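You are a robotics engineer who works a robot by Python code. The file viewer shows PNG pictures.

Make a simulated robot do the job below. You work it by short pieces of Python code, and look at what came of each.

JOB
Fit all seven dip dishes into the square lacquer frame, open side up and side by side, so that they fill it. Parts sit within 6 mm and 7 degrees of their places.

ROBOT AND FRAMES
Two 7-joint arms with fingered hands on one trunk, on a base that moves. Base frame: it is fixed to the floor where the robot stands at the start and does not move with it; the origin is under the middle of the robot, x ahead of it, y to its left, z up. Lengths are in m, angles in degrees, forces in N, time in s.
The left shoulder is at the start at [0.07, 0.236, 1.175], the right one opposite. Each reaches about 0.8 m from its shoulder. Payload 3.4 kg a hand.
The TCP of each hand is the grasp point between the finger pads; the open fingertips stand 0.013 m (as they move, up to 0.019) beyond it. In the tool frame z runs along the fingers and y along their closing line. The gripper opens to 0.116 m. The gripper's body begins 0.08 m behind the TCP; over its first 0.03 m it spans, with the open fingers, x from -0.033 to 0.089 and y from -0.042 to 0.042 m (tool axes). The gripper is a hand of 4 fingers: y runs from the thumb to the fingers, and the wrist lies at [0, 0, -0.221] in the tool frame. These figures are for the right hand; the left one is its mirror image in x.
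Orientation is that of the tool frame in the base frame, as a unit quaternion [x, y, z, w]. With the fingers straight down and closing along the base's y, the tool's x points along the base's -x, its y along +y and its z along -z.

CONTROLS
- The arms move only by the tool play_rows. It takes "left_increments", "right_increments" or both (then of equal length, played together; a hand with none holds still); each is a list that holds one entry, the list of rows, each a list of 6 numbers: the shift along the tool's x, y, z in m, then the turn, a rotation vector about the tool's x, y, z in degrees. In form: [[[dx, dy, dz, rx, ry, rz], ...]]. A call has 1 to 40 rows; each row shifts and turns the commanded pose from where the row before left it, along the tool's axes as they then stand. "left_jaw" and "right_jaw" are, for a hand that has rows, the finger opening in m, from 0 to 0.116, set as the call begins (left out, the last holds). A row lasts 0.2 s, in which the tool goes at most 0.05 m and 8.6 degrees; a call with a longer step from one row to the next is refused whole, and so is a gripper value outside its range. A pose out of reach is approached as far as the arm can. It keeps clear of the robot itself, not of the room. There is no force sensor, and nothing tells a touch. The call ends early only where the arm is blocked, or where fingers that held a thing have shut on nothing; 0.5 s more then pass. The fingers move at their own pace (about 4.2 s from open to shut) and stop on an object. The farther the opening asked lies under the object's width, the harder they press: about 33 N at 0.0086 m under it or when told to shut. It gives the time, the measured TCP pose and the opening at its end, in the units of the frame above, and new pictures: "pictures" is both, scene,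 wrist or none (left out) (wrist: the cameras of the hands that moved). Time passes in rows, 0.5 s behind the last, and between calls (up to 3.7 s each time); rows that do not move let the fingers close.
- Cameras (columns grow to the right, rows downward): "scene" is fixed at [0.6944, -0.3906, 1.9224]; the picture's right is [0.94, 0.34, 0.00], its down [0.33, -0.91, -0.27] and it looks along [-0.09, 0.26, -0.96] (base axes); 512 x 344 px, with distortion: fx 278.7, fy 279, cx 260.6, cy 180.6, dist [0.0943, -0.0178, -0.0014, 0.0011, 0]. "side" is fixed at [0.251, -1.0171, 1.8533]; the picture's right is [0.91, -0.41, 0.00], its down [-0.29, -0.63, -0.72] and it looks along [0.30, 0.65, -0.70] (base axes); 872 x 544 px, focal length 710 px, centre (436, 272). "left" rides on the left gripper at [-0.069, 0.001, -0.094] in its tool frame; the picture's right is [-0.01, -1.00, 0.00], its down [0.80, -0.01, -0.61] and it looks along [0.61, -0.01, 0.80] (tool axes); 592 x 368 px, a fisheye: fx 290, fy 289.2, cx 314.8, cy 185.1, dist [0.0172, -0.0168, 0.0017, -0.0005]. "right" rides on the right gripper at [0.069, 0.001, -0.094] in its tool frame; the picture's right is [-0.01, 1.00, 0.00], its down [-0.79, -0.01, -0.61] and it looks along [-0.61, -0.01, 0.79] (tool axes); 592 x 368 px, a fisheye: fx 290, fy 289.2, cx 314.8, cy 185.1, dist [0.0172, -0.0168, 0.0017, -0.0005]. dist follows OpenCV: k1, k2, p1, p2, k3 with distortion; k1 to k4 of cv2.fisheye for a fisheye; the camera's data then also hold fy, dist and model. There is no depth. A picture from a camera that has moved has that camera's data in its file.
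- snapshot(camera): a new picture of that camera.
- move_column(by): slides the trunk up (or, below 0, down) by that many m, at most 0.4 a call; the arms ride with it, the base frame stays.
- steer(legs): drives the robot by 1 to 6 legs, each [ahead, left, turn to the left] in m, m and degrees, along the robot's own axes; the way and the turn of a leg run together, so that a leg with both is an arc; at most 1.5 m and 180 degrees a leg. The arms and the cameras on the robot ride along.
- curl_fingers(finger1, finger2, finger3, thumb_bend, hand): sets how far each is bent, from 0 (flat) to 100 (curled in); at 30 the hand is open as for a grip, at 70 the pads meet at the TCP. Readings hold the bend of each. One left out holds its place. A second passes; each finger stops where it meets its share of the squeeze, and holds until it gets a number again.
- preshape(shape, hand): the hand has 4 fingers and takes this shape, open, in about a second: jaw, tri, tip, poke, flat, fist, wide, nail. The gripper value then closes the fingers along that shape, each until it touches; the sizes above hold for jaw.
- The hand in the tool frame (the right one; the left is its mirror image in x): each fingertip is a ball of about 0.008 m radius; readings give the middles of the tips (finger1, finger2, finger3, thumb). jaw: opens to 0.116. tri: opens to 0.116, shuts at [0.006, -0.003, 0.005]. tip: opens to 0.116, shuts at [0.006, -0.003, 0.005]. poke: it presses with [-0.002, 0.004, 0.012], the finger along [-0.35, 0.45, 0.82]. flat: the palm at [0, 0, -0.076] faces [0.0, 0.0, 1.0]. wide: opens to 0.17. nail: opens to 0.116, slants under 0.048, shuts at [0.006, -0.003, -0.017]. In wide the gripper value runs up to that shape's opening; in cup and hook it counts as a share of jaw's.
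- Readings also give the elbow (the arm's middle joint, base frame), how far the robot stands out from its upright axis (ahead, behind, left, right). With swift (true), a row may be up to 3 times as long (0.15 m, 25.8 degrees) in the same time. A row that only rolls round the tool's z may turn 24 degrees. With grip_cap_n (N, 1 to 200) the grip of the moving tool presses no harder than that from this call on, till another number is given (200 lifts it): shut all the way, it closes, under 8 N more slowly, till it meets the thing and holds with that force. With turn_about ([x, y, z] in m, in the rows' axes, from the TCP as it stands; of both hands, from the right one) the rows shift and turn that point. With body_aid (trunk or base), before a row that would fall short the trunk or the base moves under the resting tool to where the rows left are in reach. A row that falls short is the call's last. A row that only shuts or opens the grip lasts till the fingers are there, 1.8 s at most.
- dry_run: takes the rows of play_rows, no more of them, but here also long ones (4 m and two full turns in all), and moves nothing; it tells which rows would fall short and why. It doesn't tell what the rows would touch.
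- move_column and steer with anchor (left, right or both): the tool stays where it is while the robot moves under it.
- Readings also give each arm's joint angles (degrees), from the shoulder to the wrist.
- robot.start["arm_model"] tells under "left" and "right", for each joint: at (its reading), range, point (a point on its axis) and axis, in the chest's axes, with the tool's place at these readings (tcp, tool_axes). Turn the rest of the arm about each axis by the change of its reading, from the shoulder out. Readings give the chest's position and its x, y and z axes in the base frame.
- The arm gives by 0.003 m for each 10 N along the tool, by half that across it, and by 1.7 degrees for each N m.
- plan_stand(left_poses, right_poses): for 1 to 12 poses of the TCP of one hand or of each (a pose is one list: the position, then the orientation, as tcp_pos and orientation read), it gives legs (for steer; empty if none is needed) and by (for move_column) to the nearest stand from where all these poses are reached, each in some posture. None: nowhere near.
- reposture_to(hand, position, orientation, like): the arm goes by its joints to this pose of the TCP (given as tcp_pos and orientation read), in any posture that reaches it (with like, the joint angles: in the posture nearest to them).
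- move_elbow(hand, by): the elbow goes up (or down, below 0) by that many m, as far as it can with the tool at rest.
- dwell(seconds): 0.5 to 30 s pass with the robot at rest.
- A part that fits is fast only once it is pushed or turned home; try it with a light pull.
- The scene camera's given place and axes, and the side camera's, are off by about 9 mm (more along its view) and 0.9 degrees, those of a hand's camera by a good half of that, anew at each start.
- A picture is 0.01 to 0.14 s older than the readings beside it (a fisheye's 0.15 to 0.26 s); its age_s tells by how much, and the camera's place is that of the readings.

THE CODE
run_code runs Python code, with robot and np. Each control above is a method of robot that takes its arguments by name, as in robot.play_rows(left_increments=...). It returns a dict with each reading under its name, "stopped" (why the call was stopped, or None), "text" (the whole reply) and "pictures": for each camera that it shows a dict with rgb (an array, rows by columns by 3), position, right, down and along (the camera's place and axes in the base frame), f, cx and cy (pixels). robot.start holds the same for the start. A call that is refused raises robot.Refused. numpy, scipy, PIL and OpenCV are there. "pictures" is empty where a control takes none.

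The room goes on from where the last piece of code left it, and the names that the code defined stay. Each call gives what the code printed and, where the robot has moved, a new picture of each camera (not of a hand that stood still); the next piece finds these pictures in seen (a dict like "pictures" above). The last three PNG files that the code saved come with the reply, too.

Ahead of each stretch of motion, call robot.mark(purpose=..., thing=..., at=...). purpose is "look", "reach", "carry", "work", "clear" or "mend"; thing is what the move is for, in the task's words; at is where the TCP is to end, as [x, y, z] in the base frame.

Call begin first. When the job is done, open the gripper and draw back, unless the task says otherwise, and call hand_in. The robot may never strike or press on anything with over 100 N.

Request:
begin()

```text
The code runs in /workdir/runs/start0.
clock: 0.0
left_tcp_pos: [0.5594, 0.1487, 1.0889]
left_orientation: [-0.001, 1.0, 0.0, -0.001]
left_width: 0.1158
left_shape: jaw
left_bend: [30.0, 30.0, 30.0, 30.0]
left_fingertips: [[-0.0191, 0.066, 0.0047], [0.019, 0.0662, 0.0051], [0.0192, -0.0665, 0.0047], [-0.0192, -0.0662, 0.0049]]
left_joint angles: [97.1, 24.9, -75.6, 67.4, -90.7, 108.5, -46.8]
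left_elbow: [0.327, 0.3256, 1.2138]
right_tcp_pos: [0.3899, -0.2493, 1.1528]
right_orientation: [0.0, 1.0, 0.001, -0.001]
right_width: 0.1158
right_shape: jaw
right_bend: [30.0, 30.0, 30.0, 30.0]
right_fingertips: [[0.0187, 0.0658, 0.0049], [-0.0191, 0.0657, 0.0047], [-0.019, -0.0658, 0.0052], [0.0187, -0.0652, 0.0053]]
right_joint angles: [-5.6, 142.9, 23.6, 111.0, -36.5, 81.6, 121.3]
right_elbow: [0.1176, -0.3915, 1.3948]
trunk travel left (down, up): [-0.682, 0.258]
robot x, y, heading: [0.0013, -0.0049, -0.2]
stands out: [0.655, 0.263, 0.399, 0.468]
chest position: [0.0033, 0.0005, 1.1749]
chest axes: [[1.0, 0.0, -0.0027], [0.0, 1.0, 0.0004], [0.0027, -0.0004, 1.0]]
at 0 s; pictures: scene, right, left, side
```

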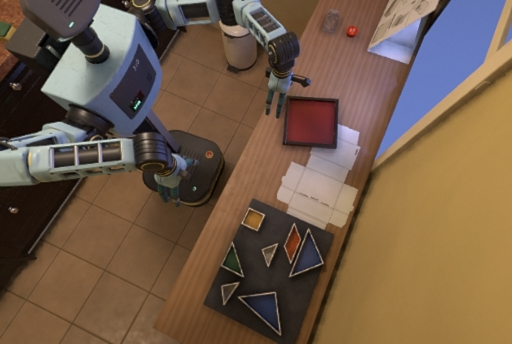

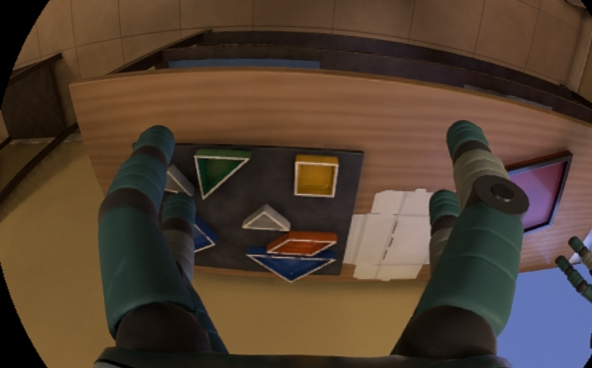

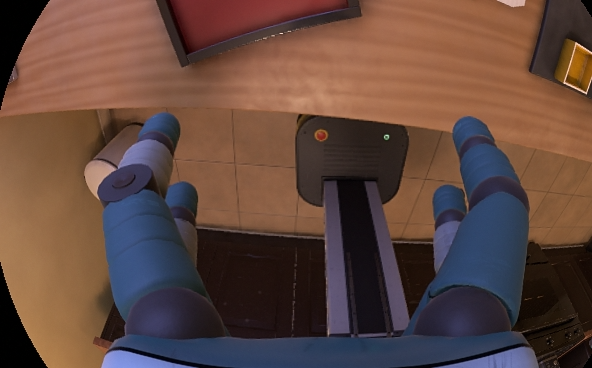

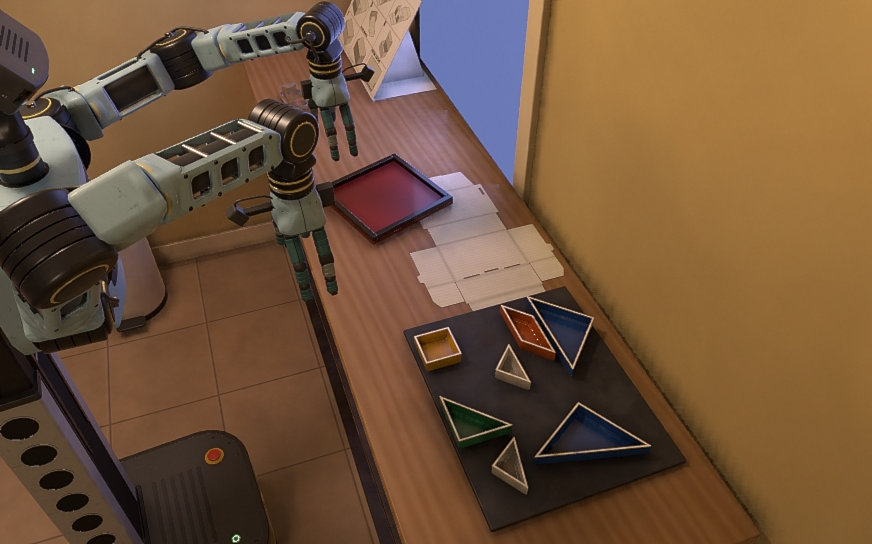

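```python
import cv2, numpy as np
from PIL import Image
S=robot.start
print(S.keys())
for k,p in S['pictures'].items():
    print(k,{a:(b if a!='rgb' else b.shape) for a,b in p.items()})
print(S['arm_model'])
def crop(p,x0,y0,x1,y1,s,name):
    im=Image.fromarray(p['rgb'] if isinstance(p,dict) else p).crop((x0,y0,x1,y1)).resize(((x1-x0)*s,(y1-y0)*s),Image.BICUBIC); im.save(name)
P=S['pictures']
crop(P['side'],390,270,710,544,4,'a.png')
crop(P['side'],300,130,580,320,4,'b.png')
crop(P['scene'],190,80,380,344,5,'c.png')
```

```text
dict_keys(['stopped', 'text', 'clock', 'left_tcp_pos', 'left_orientation', 'left_width', 'left_shape', 'left_bend', 'left_fingertips', 'left_joint angles', 'left_elbow', 'right_tcp_pos', 'right_orientation', 'right_width', 'right_shape', 'right_bend', 'right_fingertips', 'right_joint angles', 'right_elbow', 'trunk travel left (down, up)', 'robot x, y, heading', 'stands out', 'chest position', 'chest axes', 'pictures', 'arm_model'])
scene {'position': array([ 0.6944, -0.3906,  1.9224]), 'right': array([0.9408, 0.3388, 0.    ]), 'down': array([ 0.3259, -0.905 , -0.2733]), 'along': array([-0.0926,  0.2571, -0.9619]), 'f': 278.7, 'cx': 260.6, 'cy': 180.6, 'fy': 279.0, 'dist': array([ 0.0943, -0.0178, -0.0014,  0.0011,  0.    ]), 'model': 'radial', 'age_s': 0.051, 'rgb': (344, 512, 3)}
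right {'position': array([ 0.3215, -0.2489,  1.2478]), 'right': array([0.008, 1.   , 0.002]), 'down': array([ 0.7957, -0.0076,  0.6056]), 'along': array([ 0.6056, -0.0031, -0.7957]), 'f': 290.0, 'cx': 314.8, 'cy': 185.1, 'fy': 289.2, 'dist': array([ 0.0172, -0.0168,  0.0017, -0.0005]), 'model': 'fisheye', 'age_s': 0.206, 'rgb': (368, 592, 3)}
left {'position': array([0.6279, 0.15  , 1.1823]), 'right': array([ 9.9e-03, -1.0e+00,  3.0e-04]), 'down': array([-0.7937, -0.0076,  0.6082]), 'along': array([-0.6082, -0.0062, -0.7938]), 'f': 290.0, 'cx': 314.8, 'cy': 185.1, 'fy': 289.2, 'dist': array([ 0.0172, -0.0168,  0.0017, -0.0005]), 'model': 'fisheye', 'age_s': 0.223, 'rgb': (368, 592, 3)}
side {'position': array([ 0.251 , -1.0171,  1.8533]), 'right': array([ 0.9101, -0.4145,  0.    ]), 'down': array([-0.2889, -0.6344, -0.717 ]), 'along': array([ 0.2972,  0.6525, -0.6971]), 'f': 709.8, 'cx': 436.0, 'cy': 272.0, 'age_s': 0.093, 'rgb': (544, 872, 3)}
{'left': {'at': [97.09, 24.93, -75.56, 67.44, -90.72, 108.48, -46.77], 'range': [[-66.0, 170.0], [-23.0, 147.0], [-147.0, 147.0], [2.0, 144.0], [-164.0, 164.0], [-115.0, 115.0], [-172.0, 172.0]], 'point': [[0.0668, 0.1696, 0.0002], [0.0668, 0.2365, 0.0002], [0.1406, 0.2711, 0.0096], [0.3236, 0.3266, 0.04], [0.4103, 0.2844, 0.0708], [0.5527, 0.1504, 0.1369], [0.5529, 0.1504, 0.0819]], 'axis': [[0.0, -1.0, 0.0004], [-0.1261, 0.0004, 0.992], [-0.8996, -0.4215, -0.1142], [0.2264, -0.2266, -0.9473], [-0.69, 0.6492, -0.3202], [0.6846, 0.7289, 0.0026], [-0.0042, 0.0004, 1.0]], 'slides': [False, False, False, False, False, False, False], 'tcp': [0.5536, 0.1503, -0.0845], 'tool_axes': [[-1.0, -0.0004, -0.0042], [-0.0004, 1.0, -0.0004], [0.0042, -0.0004, -1.0]]}, 'right': {'at': [-5.64, 142.93, 23.59, 110.96, -36.54, 81.61, 121.27], 'range':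 [[-66.0, 170.0], [-23.0, 147.0], [-147.0, 147.0], [2.0, 144.0], [-164.0, 164.0], [-115.0, 115.0], [-172.0, 172.0]], 'point': [[0.0668, -0.1687, 0.0003], [0.0668, -0.2356, 0.0004], [0.0731, -0.2851, 0.0655], [0.1145, -0.3913, 0.222], [0.2083, -0.3542, 0.2311], [0.3829, -0.2482, 0.2018], [0.3831, -0.2482, 0.1468]], 'axis': [[0.0, -1.0, 0.0004], [-0.9954, 0.0, 0.0955], [0.0762, -0.6025, 0.7944], [-0.3456, 0.7314, 0.5879], [0.8461, 0.5138, -0.1418], [-0.5192, 0.8546, -0.0019], [0.0045, 0.0006, -1.0]], 'slides': [False, False, False, False, False, False, False], 'tcp': [0.3839, -0.2481, -0.0196], 'tool_axes': [[-1.0, -0.0002, -0.0045], [-0.0002, 1.0, 0.0006], [0.0045, 0.0006, -1.0]]}}
at 0 s; pictures: a.png, b.png, c.png
```

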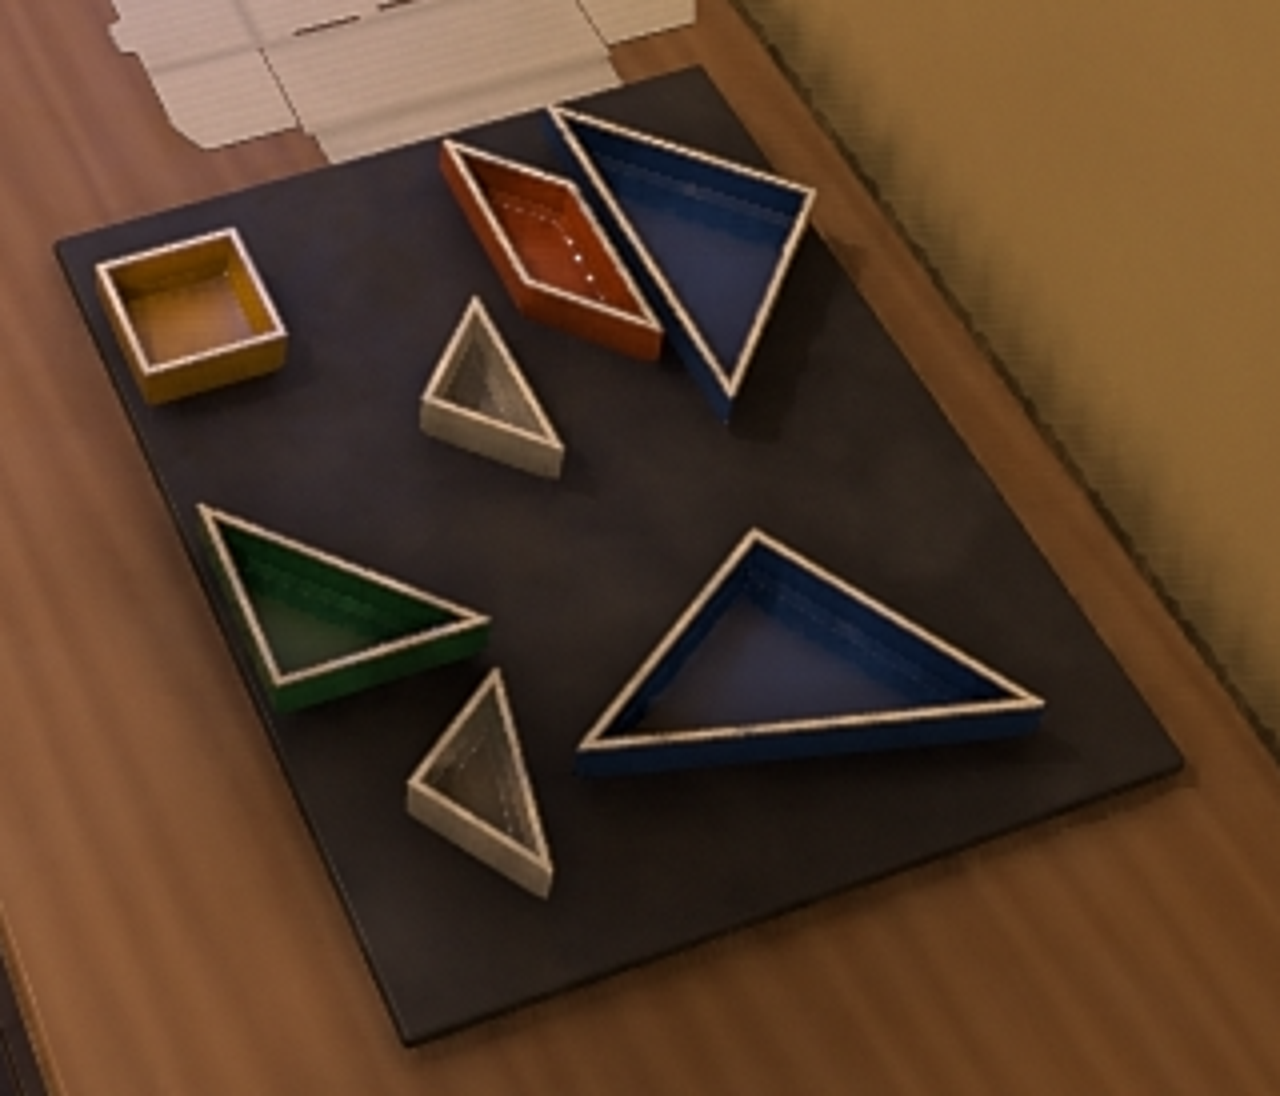

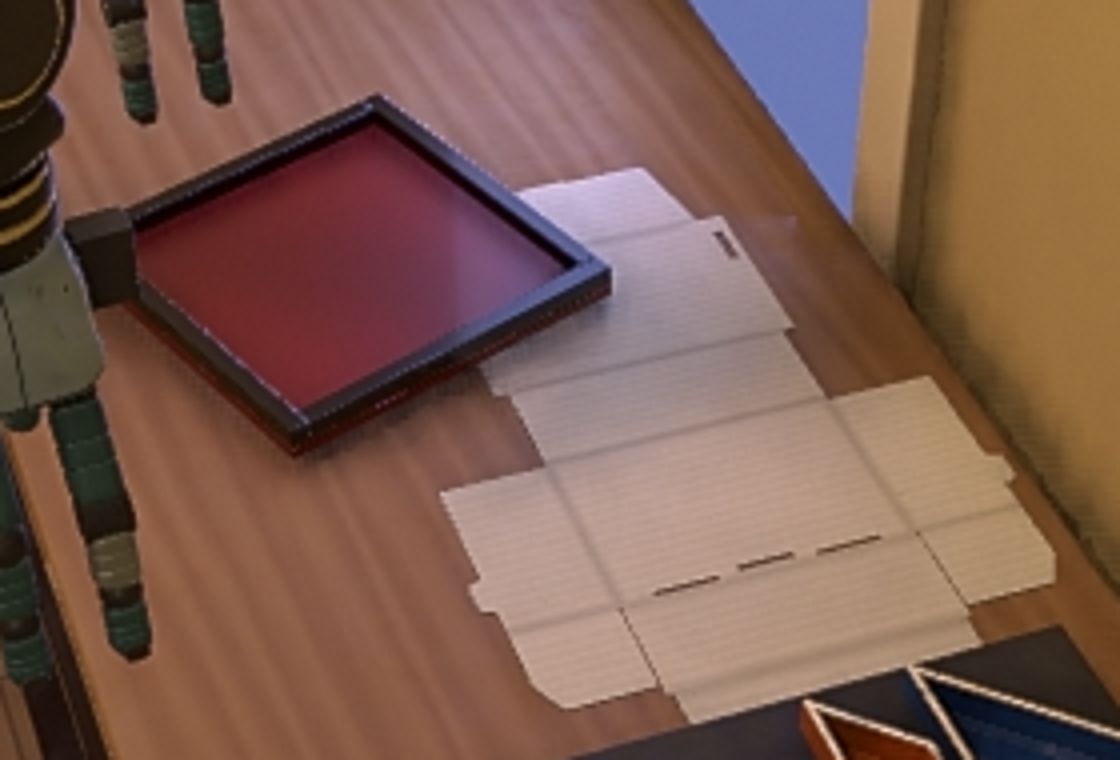

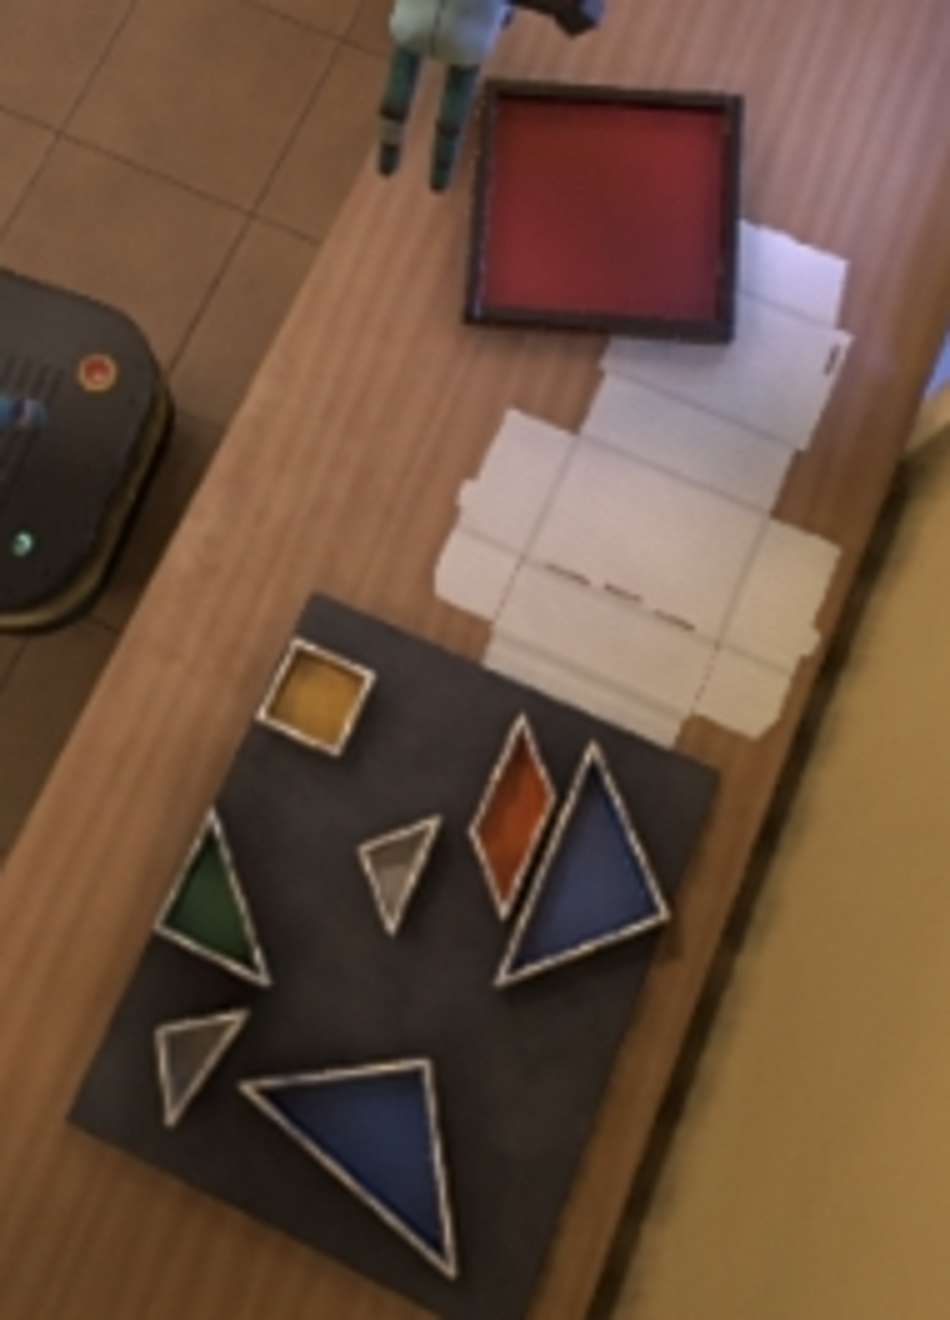

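```python
crop(P['right'],150,130,380,300,6,'a.png')
crop(P['left'],130,0,592,130,3,'b.png')
crop(P['side'],330,0,450,110,8,'c.png')
```

```text
at 0 s; pictures: a.png, b.png, c.png
```

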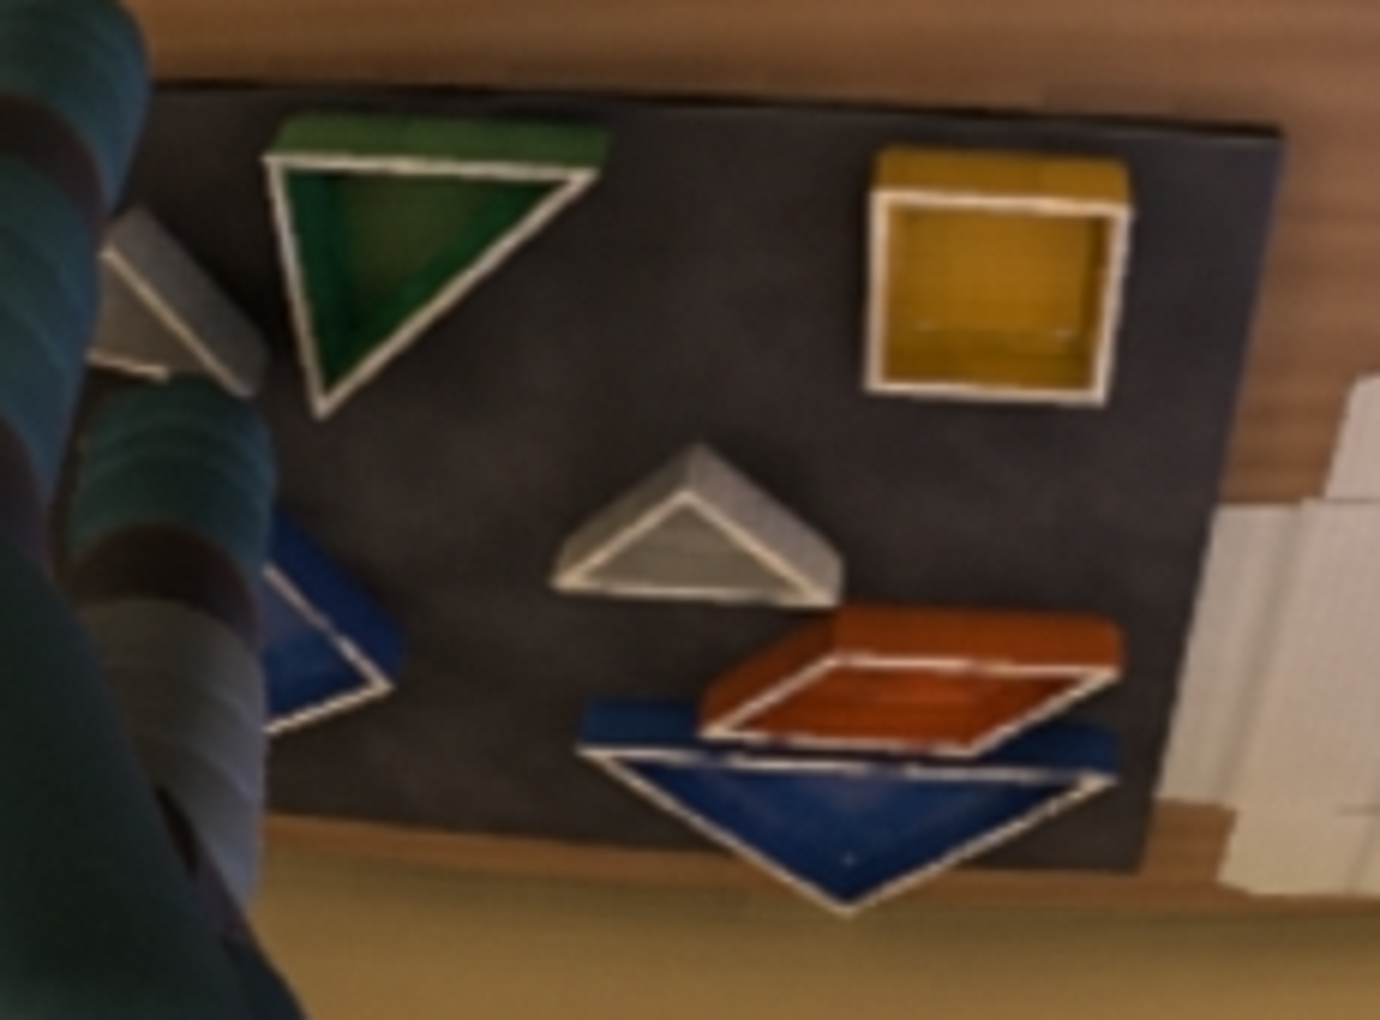

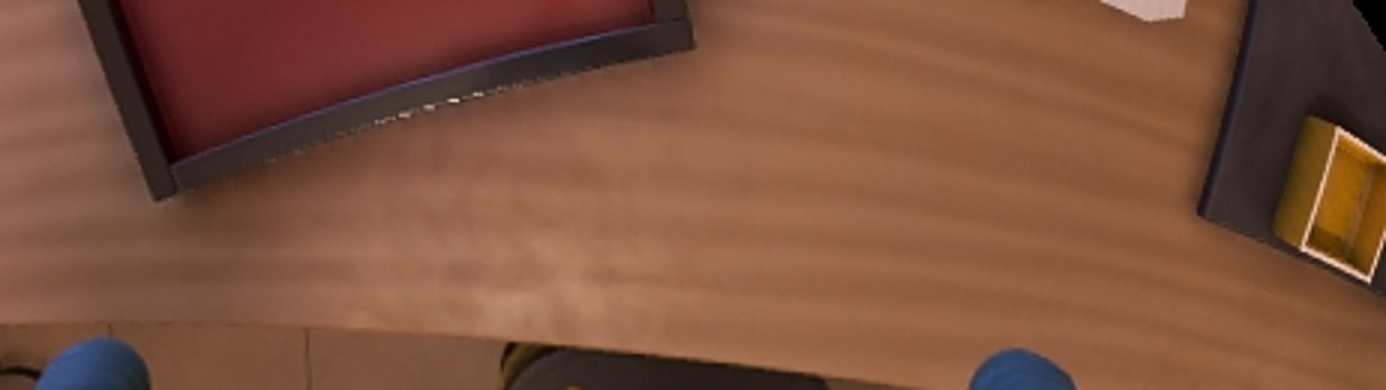

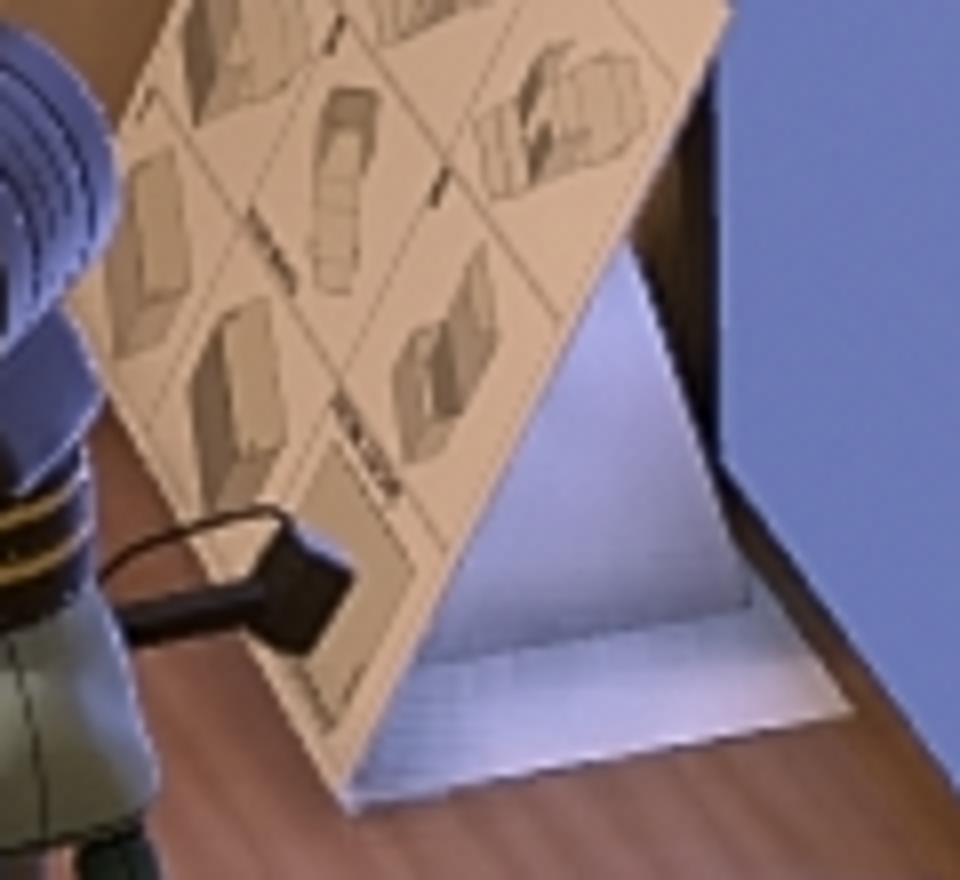

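```python
from scipy.spatial.transform import Rotation as Rot
from scipy.optimize import least_squares
def camR(p): 
    R=np.array([p['right'],p['down'],p['along']]).T
    u,s,vt=np.linalg.svd(R); return u@vt
def proj(p,X,d=None):
    X=np.atleast_2d(X); R=camR(p); t=np.array(p['position'],float)
    if d is not None:
        t=t+R@d[:3]; R=R@Rot.from_rotvec(d[3:]).as_matrix()
    c=(X-t)@R
    fx=p['f']; fy=p.get('fy',fx)
    m=p.get('model')
    if m=='fisheye':
        r=np.hypot(c[:,0],c[:,1]); th=np.arctan2(r,c[:,2]); k=p['dist']
        thd=th*(1+k[0]*th**2+k[1]*th**4+k[2]*th**6+k[3]*th**8)
        x=thd*c[:,0]/np.maximum(r,1e-12); y=thd*c[:,1]/np.maximum(r,1e-12)
    else:
        x=c[:,0]/c[:,2]; y=c[:,1]/c[:,2]
        if m=='radial':
            k1,k2,p1,p2,k3=p['dist']; r2=x*x+y*y; g=1+k1*r2+k2*r2**2+k3*r2**3
            x,y=x*g+2*p1*x*y+p2*(r2+2*x*x), y*g+p1*(r2+2*y*y)+2*p2*x*y
    return np.stack([fx*x+p['cx'],fy*y+p['cy']],1)
def ray(p,uv,d=None):
    uv=np.atleast_2d(np.array(uv,float)); R=camR(p); t=np.array(p['position'],float)
    if d is not None:
        t=t+R@d[:3]; R=R@Rot.from_rotvec(d[3:]).as_matrix()
    K=np.array([[p['f'],0,p['cx']],[0,p.get('fy',p['f']),p['cy']],[0,0,1]])
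    m=p.get('model')
    if m=='fisheye':
        x=(uv[:,0]-K[0,2])/K[0,0]; y=(uv[:,1]-K[1,2])/K[1,1]; thd=np.hypot(x,y); th=thd.copy(); k=p['dist']
        for _ in range(20): th=thd/(1+k[0]*th**2+k[1]*th**4+k[2]*th**6+k[3]*th**8)
        v=np.stack([np.sin(th)*x/thd,np.sin(th)*y/thd,np.cos(th)],1)
    else:
        n=cv2.undistortPoints(uv.reshape(-1,1,2),K,np.array(p['dist']) if m=='radial' else None).reshape(-1,2)
        v=np.c_[n,np.ones(len(n))]; v/=np.linalg.norm(v,axis=1)[:,None]
    return t,v@R.T
def onz(p,uv,z,d=None):
    t,v=ray(p,uv,d); return t+v*((z-t[2])/v[:,2])[:,None]
def un(pts,x0,y0,s): return np.array([[x0+(a)/s-0.5,y0+(b)/s-0.5] if a is not None else [np.nan,np.nan] for a,b in pts])
N=(None,None)
obs={'side':un([(97,267),(235,228),(288,336),(143,374),(444,140),(574,183),(662,331),(524,283),(549,107),(816,190),(731,399),(476,296),(563,448),(421,400),(199,504),(490,620),(277,686),(497,668),(552,871),(408,783),(755,529),(1045,704),(579,749),(55,243),(700,65),(1184,762),(408,1040)],390,270,4),
'scene':un([(299,639),(377,673),(338,756),(257,718),(522,713),(556,797),(503,920),(470,833),(593,740),(670,916),(497,987),(441,816),(392,936),(359,850),(213,808),(270,986),(156,930),(249,1010),(170,1127),(155,1028),(430,1059),(455,1279),(239,1084),(314,592),(720,770),N,(68,1118)],190,80,5),
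'right':un([(1132,205),(1105,405),(866,390),(872,190),(1122,670),(975,757),(700,738),(832,657),(1118,776),(848,917),(577,747),(838,606),(552,587),(688,489),(600,172),(320,419),(266,157),N,N,N,(393,687),N,N,(1282,138),(1140,872),N,N],150,130,6),
'left':un([N,(1338,126),N,N]+[N]*23,130,0,3)}
obs['left'][0]=un([(1302,249)],130,0,3)[0]; obs['left'][3]=un([(1371,282)],130,0,3)[0]; obs['left'][23]=un([(1204,214)],130,0,3)[0]
# frame outer top corners: near-left, far-left, far-right, near-right
obs['side']=np.vstack([obs['side'],un([N,(377,94),(611,267),(298,432)],300,130,4)])
obs['scene']=np.vstack([obs['scene'],un([(484,80),(745,95),(733,332),(465,316)],190,80,5)])
obs['left']=np.vstack([obs['left'],un([(156,201),N,N,(694,47)],130,0,3)])
obs['right']=np.vstack([obs['right'],un([N,N,N,N],0,0,1)])
names=list(obs)
X0=onz(P['scene'],np.nan_to_num(obs['scene'],nan=300),0.9)
def res(v):
    r=[]
    X=v[24:].reshape(-1,3)
    for i,n in enumerate(names):
        d=v[6*i:6*i+6]; ok=~np.isnan(obs[n][:,0])
        r.append(((proj(P[n],X[ok],d)-obs[n][ok])/0.5).ravel())
        s=1 if n in('side','scene') else 0.55
        r.append(d[:3]/(0.006*s)); r.append(d[3:]/(np.radians(0.55)*s))
    return np.concatenate(r)
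sol=least_squares(res,np.r_[np.zeros(24),X0.ravel()])
np.set_printoptions(precision=4,suppress=True,linewidth=160)
print(sol.cost, len(sol.fun),len(sol.x))
D={n:sol.x[6*i:6*i+6] for i,n in enumerate(names)}
for n in D: print(n,D[n][:3],np.degrees(D[n][3:]))
X=sol.x[24:].reshape(-1,3)
idx=dict(sq=range(0,4),par=range(4,8),LA=range(8,11),SA=range(11,14),M=range(14,17),SB=range(17,20),LB=range(20,23),board=range(23,27),frame=range(27,31))
for k,i in idx.items():
    q=X[list(i)]; print(k); print(q); print('  edges',np.linalg.norm(q-np.roll(q,-1,0),axis=1))
```

```text
14.000997460976818 196 117
side [0.0017 0.0004 0.0028] [ 0.2706 -0.0983 -0.3118]
scene [-0.0021 -0.0059 -0.0045] [ 0.2996 -0.3925 -0.2294]
right [-0.0005 -0.0022  0.0014] [ 0.1832 -0.1059  0.071 ]
left [ 0.0008 -0.0001 -0.0018] [0.0058 0.0014 0.0837]
sq
[[ 0.5716 -0.2146  0.8573]
 [ 0.6392 -0.2195  0.8581]
 [ 0.6339 -0.2881  0.8572]
 [ 0.5657 -0.2824  0.8577]]
  edges [0.0679 0.0688 0.0685 0.068 ]
par
[[ 0.7548 -0.2097  0.8578]
 [ 0.798  -0.2599  0.8588]
 [ 0.7884 -0.3557  0.8592]
 [ 0.7454 -0.3059  0.8595]]
  edges [0.0662 0.0963 0.0658 0.0966]
LA
[[ 0.8127 -0.2094  0.8567]
 [ 0.8999 -0.3113  0.8593]
 [ 0.7969 -0.4011  0.8581]]
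  edges [0.1341 0.1367 0.1924]
SA
[[ 0.7222 -0.3024  0.8581]
 [ 0.7151 -0.3948  0.8585]
 [ 0.672  -0.345   0.8573]]
  edges [0.0927 0.0658 0.0658]
M
[[ 0.5592 -0.3556  0.8566]
 [ 0.6448 -0.4578  0.8566]
 [ 0.5511 -0.4506  0.8568]]
  edges [0.1333 0.094  0.0953]
SB
[[ 0.6369 -0.4782  0.8548]
 [ 0.6124 -0.5669  0.8551]
 [ 0.5784 -0.5118  0.8578]]
  edges [0.0921 0.0648 0.0675]
LB
[[ 0.7689 -0.4639  0.8568]
 [ 0.8288 -0.5849  0.8581]
 [ 0.6481 -0.5253  0.8563]]
  edges [0.135  0.1904 0.1355]
board
[[  0.5692  -0.169    0.8262]
 [  0.9123  -0.1938   0.8301]
 [-18.5524 -12.9461  32.4631]
 [  0.5392  -0.5917   0.8235]]
  edges [ 0.3441 39.2701 38.9638  0.4238]
frame
[[0.5463 0.3288 0.8123]
 [0.7668 0.3756 0.837 ]
 [0.8224 0.1538 0.8414]
 [0.6076 0.0963 0.8372]]
  edges [0.2268 0.2287 0.2224 0.2418]
at 0 s; pictures: none, as the robot has not moved
```

```python
crop(P['side'],60,200,460,544,3,'a.png')
crop(P['scene'],0,0,512,344,3,'b.png')
crop(P['right'],0,0,592,200,3,'c.png')
```

```text
at 0 s; pictures: a.png, b.png, c.png
```

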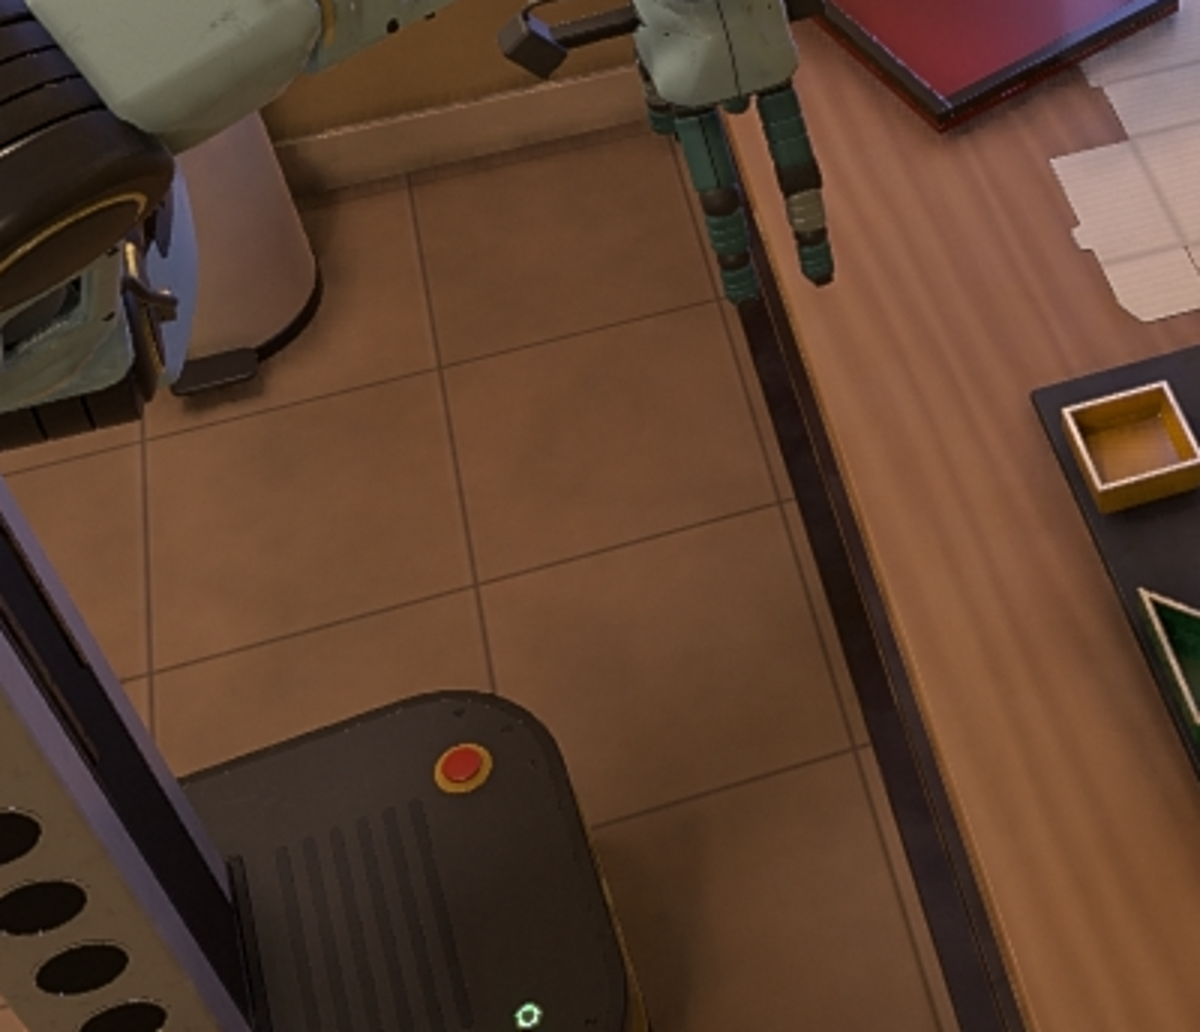

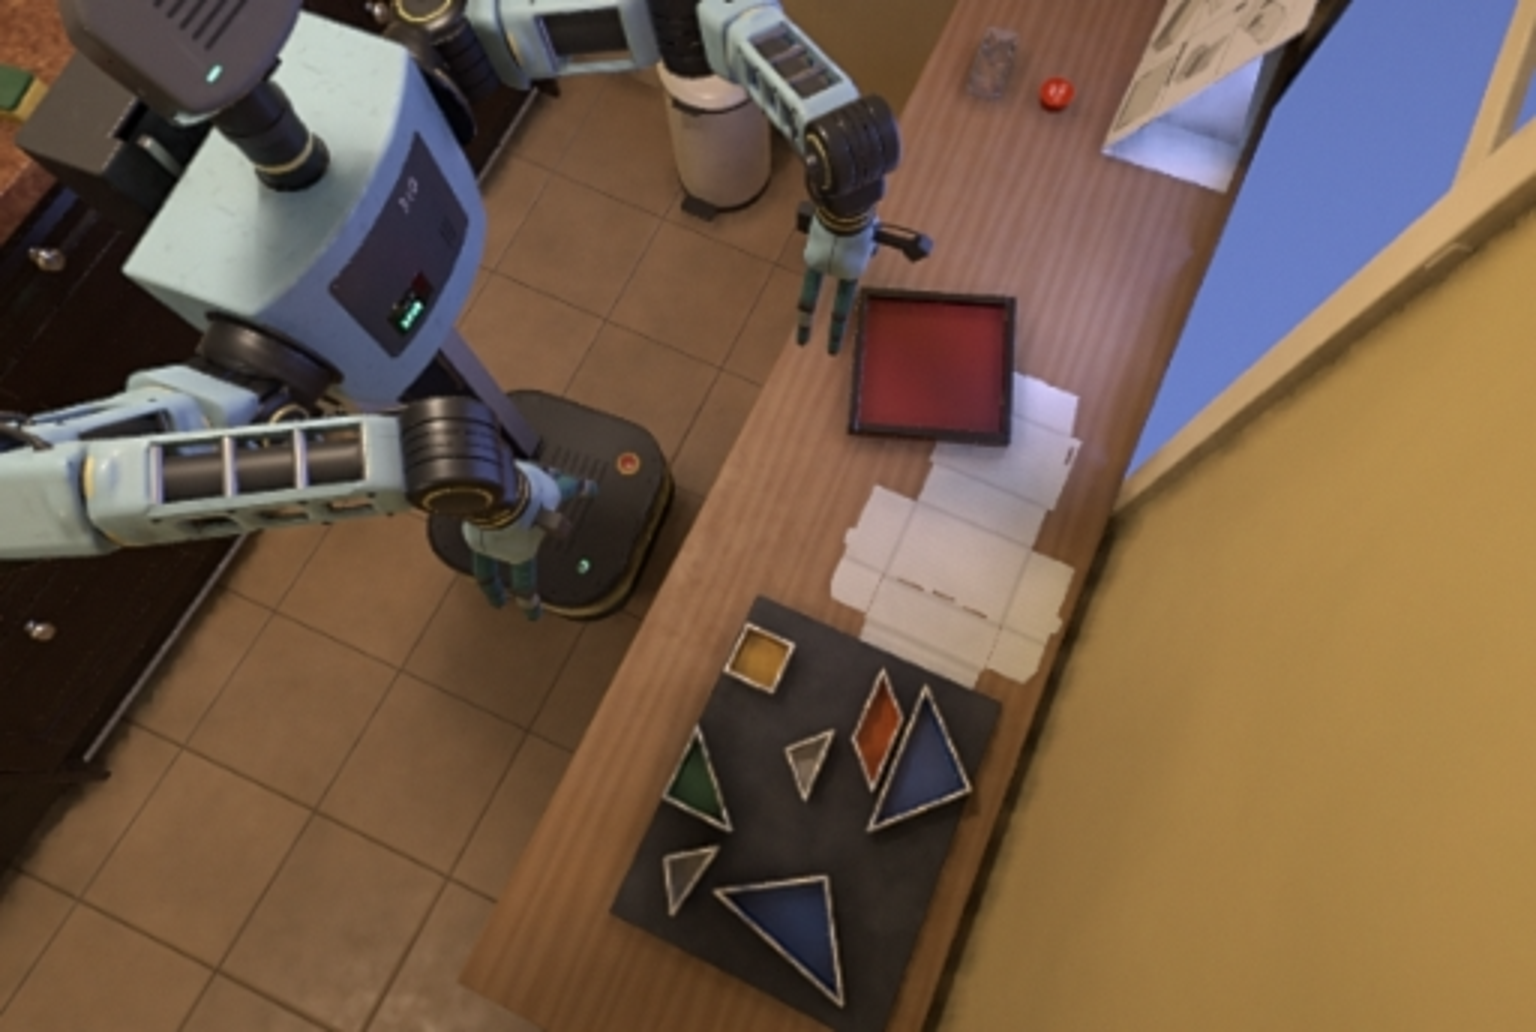

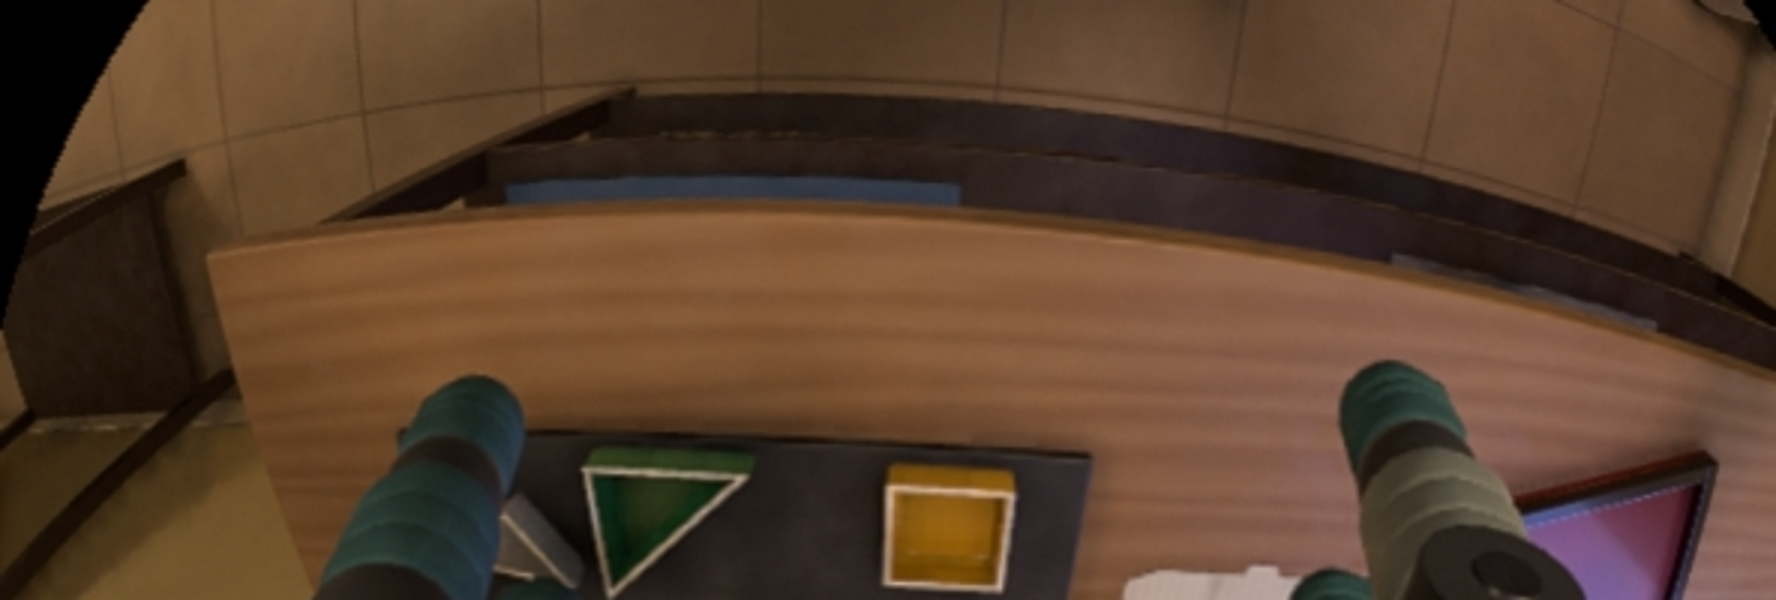

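```python
sc=lambda pts,z: onz(P['scene'],un(pts,0,0,3),z,D['scene'])
print('table front',sc([(460,980),(640,625),(760,392),(950,15)],0.82))
print('table back',sc([(925,1025),(1110,540),(1230,200)],0.82))
print('glass,tomato,leaflet',sc([(985,90),(1056,100),(1103,152),(1225,192)],0.82))
print('rear cabinets floor',sc([(85,760),(245,540),(530,100)],0.0))
print('rear top',sc([(0,240),(55,185)],0.9), sc([(110,190),(20,145),(140,80)],1.0))
print('bin',sc([(700,215),(740,208)],0.0))
sd=lambda pts,z: onz(P['side'],un(pts,60,200,3),z,D['side'])
print('shelf',sd([(795,500),(955,1020)],0.08))
print('table',sd([(830,430),(1025,1020)],0.82))
rt=lambda pts,z: onz(P['right'],un(pts,0,0,3),z,D['right'])
print('shelf r',rt([(640,95),(1000,102),(1420,170)],0.08), rt([(633,88)],0))
print('table r',rt([(210,260),(900,213),(1500,305)],0.82))
for z in (0.15,0.2,0.25,0.3):
    print(z,'estop',sd([(463,770),(528,1015)],z).tolist(),sc([(628,463),(583,566)],z).tolist())
for z in (0.1,0.2):
  print('base',z);print(sd([(185,778),(420,695),(500,697),(548,735),(595,850),(625,980),(645,1020)],z)); print(sc([(530,390),(640,420),(672,480),(640,570),(590,617),(540,612),(450,560),(428,525)],z))
print(robot.plan_stand(right_poses=[[0.78,0.27,0.85,0,1,0,0],[0.74,-0.555,0.85,0,1,0,0]]))
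```

```text
table front [[ 0.4023 -0.7159  0.82  ]
 [ 0.4335 -0.2604  0.82  ]
 [ 0.4643  0.1151  0.82  ]
 [ 0.522   0.8354  0.82  ]]
table back [[ 0.9269 -0.5747  0.82  ]
 [ 0.9901  0.0686  0.82  ]
 [ 1.0182  0.6416  0.82  ]]
glass,tomato,leaflet [[0.6173 0.7181 0.82  ]
 [0.7269 0.7347 0.82  ]
 [0.8205 0.6663 0.82  ]
 [1.0081 0.6528 0.82  ]]
rear cabinets floor [[-0.747  -0.8311  0.    ]
 [-0.6958 -0.2909  0.    ]
 [-0.5985  1.0805  0.    ]]
rear top [[-0.5457 -0.074   0.9   ]
 [-0.5282  0.0261  0.9   ]] [[-0.3477  0.0039  1.    ]
 [-0.4772  0.0205  1.    ]
 [-0.3973  0.1604  1.    ]]
bin [[-0.0332  0.9114  0.    ]
 [ 0.0593  0.968   0.    ]]
shelf [[ 0.5139  0.4114  0.08  ]
 [ 0.4656 -0.1887  0.08  ]]
table [[ 0.4424 -0.1404  0.82  ]
 [ 0.4089 -0.5488  0.82  ]]
shelf r [[ 0.4287 -0.6539  0.08  ]
 [ 0.467  -0.1797  0.08  ]
 [ 0.5117  0.4304  0.08  ]] [[ 0.4243 -0.691   0.    ]]
table r [[ 0.4014 -0.7144  0.82  ]
 [ 0.4297 -0.2724  0.82  ]
 [ 0.4618  0.0717  0.82  ]]
0.15 estop [[0.13394424536513394, 0.18056498832867285, 0.15000000000000013], [0.13595665095652387, -0.07285725547021982, 0.1499999999999999]] [[0.10772424510039746, 0.1503991410354733, 0.1499999999999999], [0.11008474522708167, -0.10570460790635205, 0.1499999999999999]]
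0.2 estop [[0.13745169740581958, 0.145388231414044, 0.19999999999999973], [0.13940495103248482, -0.10058500524146252, 0.19999999999999996]] [[0.12412231740599022, 0.13528530164743863, 0.19999999999999996], [0.12641645053236428, -0.1136179233912819, 0.19999999999999996]]
0.25 estop [[0.14095914944650526, 0.11021147449941471, 0.25], [0.1428532511084457, -0.12831275501270512, 0.25]] [[0.14052038971158298, 0.12017146225940395, 0.25], [0.14274815583764688, -0.1215312388762117, 0.25]]
0.3 estop [[0.14446660148719093, 0.0750347175847852, 0.30000000000000004], [0.14630155118440663, -0.1560405047839477, 0.30000000000000004]] [[0.15691846201717585, 0.10505762287136916, 0.30000000000000004], [0.1590798611429295, -0.12944455436114155, 0.30000000000000004]]
base 0.1
[[-0.107   0.3127  0.1   ]
 [ 0.1095  0.3147  0.1   ]
 [ 0.1791  0.2812  0.1   ]
 [ 0.2114  0.2207  0.1   ]
 [ 0.2226  0.0844  0.1   ]
 [ 0.2159 -0.0481  0.1   ]
 [ 0.2224 -0.0902  0.1   ]]
[[-0.1981  0.2561  0.1   ]
 [ 0.0756  0.2755  0.1   ]
 [ 0.2034  0.1618  0.1   ]
 [ 0.2174 -0.0626  0.1   ]
 [ 0.1557 -0.1991  0.1   ]
 [ 0.048  -0.2262  0.1   ]
 [-0.1887 -0.1859  0.1   ]
 [-0.2709 -0.1288  0.1   ]]
base 0.2
[[-0.0864  0.2368  0.2   ]
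 [ 0.1177  0.2387  0.2   ]
 [ 0.1833  0.2071  0.2   ]
 [ 0.2138  0.1501  0.2   ]
 [ 0.2244  0.0215  0.2   ]
 [ 0.2181 -0.1034  0.2   ]
 [ 0.2241 -0.1431  0.2   ]]
[[-0.1495  0.2209  0.2   ]
 [ 0.1093  0.2393  0.2   ]
 [ 0.2301  0.1318  0.2   ]
 [ 0.2433 -0.0804  0.2   ]
 [ 0.185  -0.2094  0.2   ]
 [ 0.0832 -0.235   0.2   ]
 [-0.1406 -0.1969  0.2   ]
 [-0.2183 -0.1429  0.2   ]]
{'stopped': None, 'text': 'legs: None\nby: None', 'legs': None, 'by': None, 'pictures': {}}
at 0 s; pictures: scene, side
```

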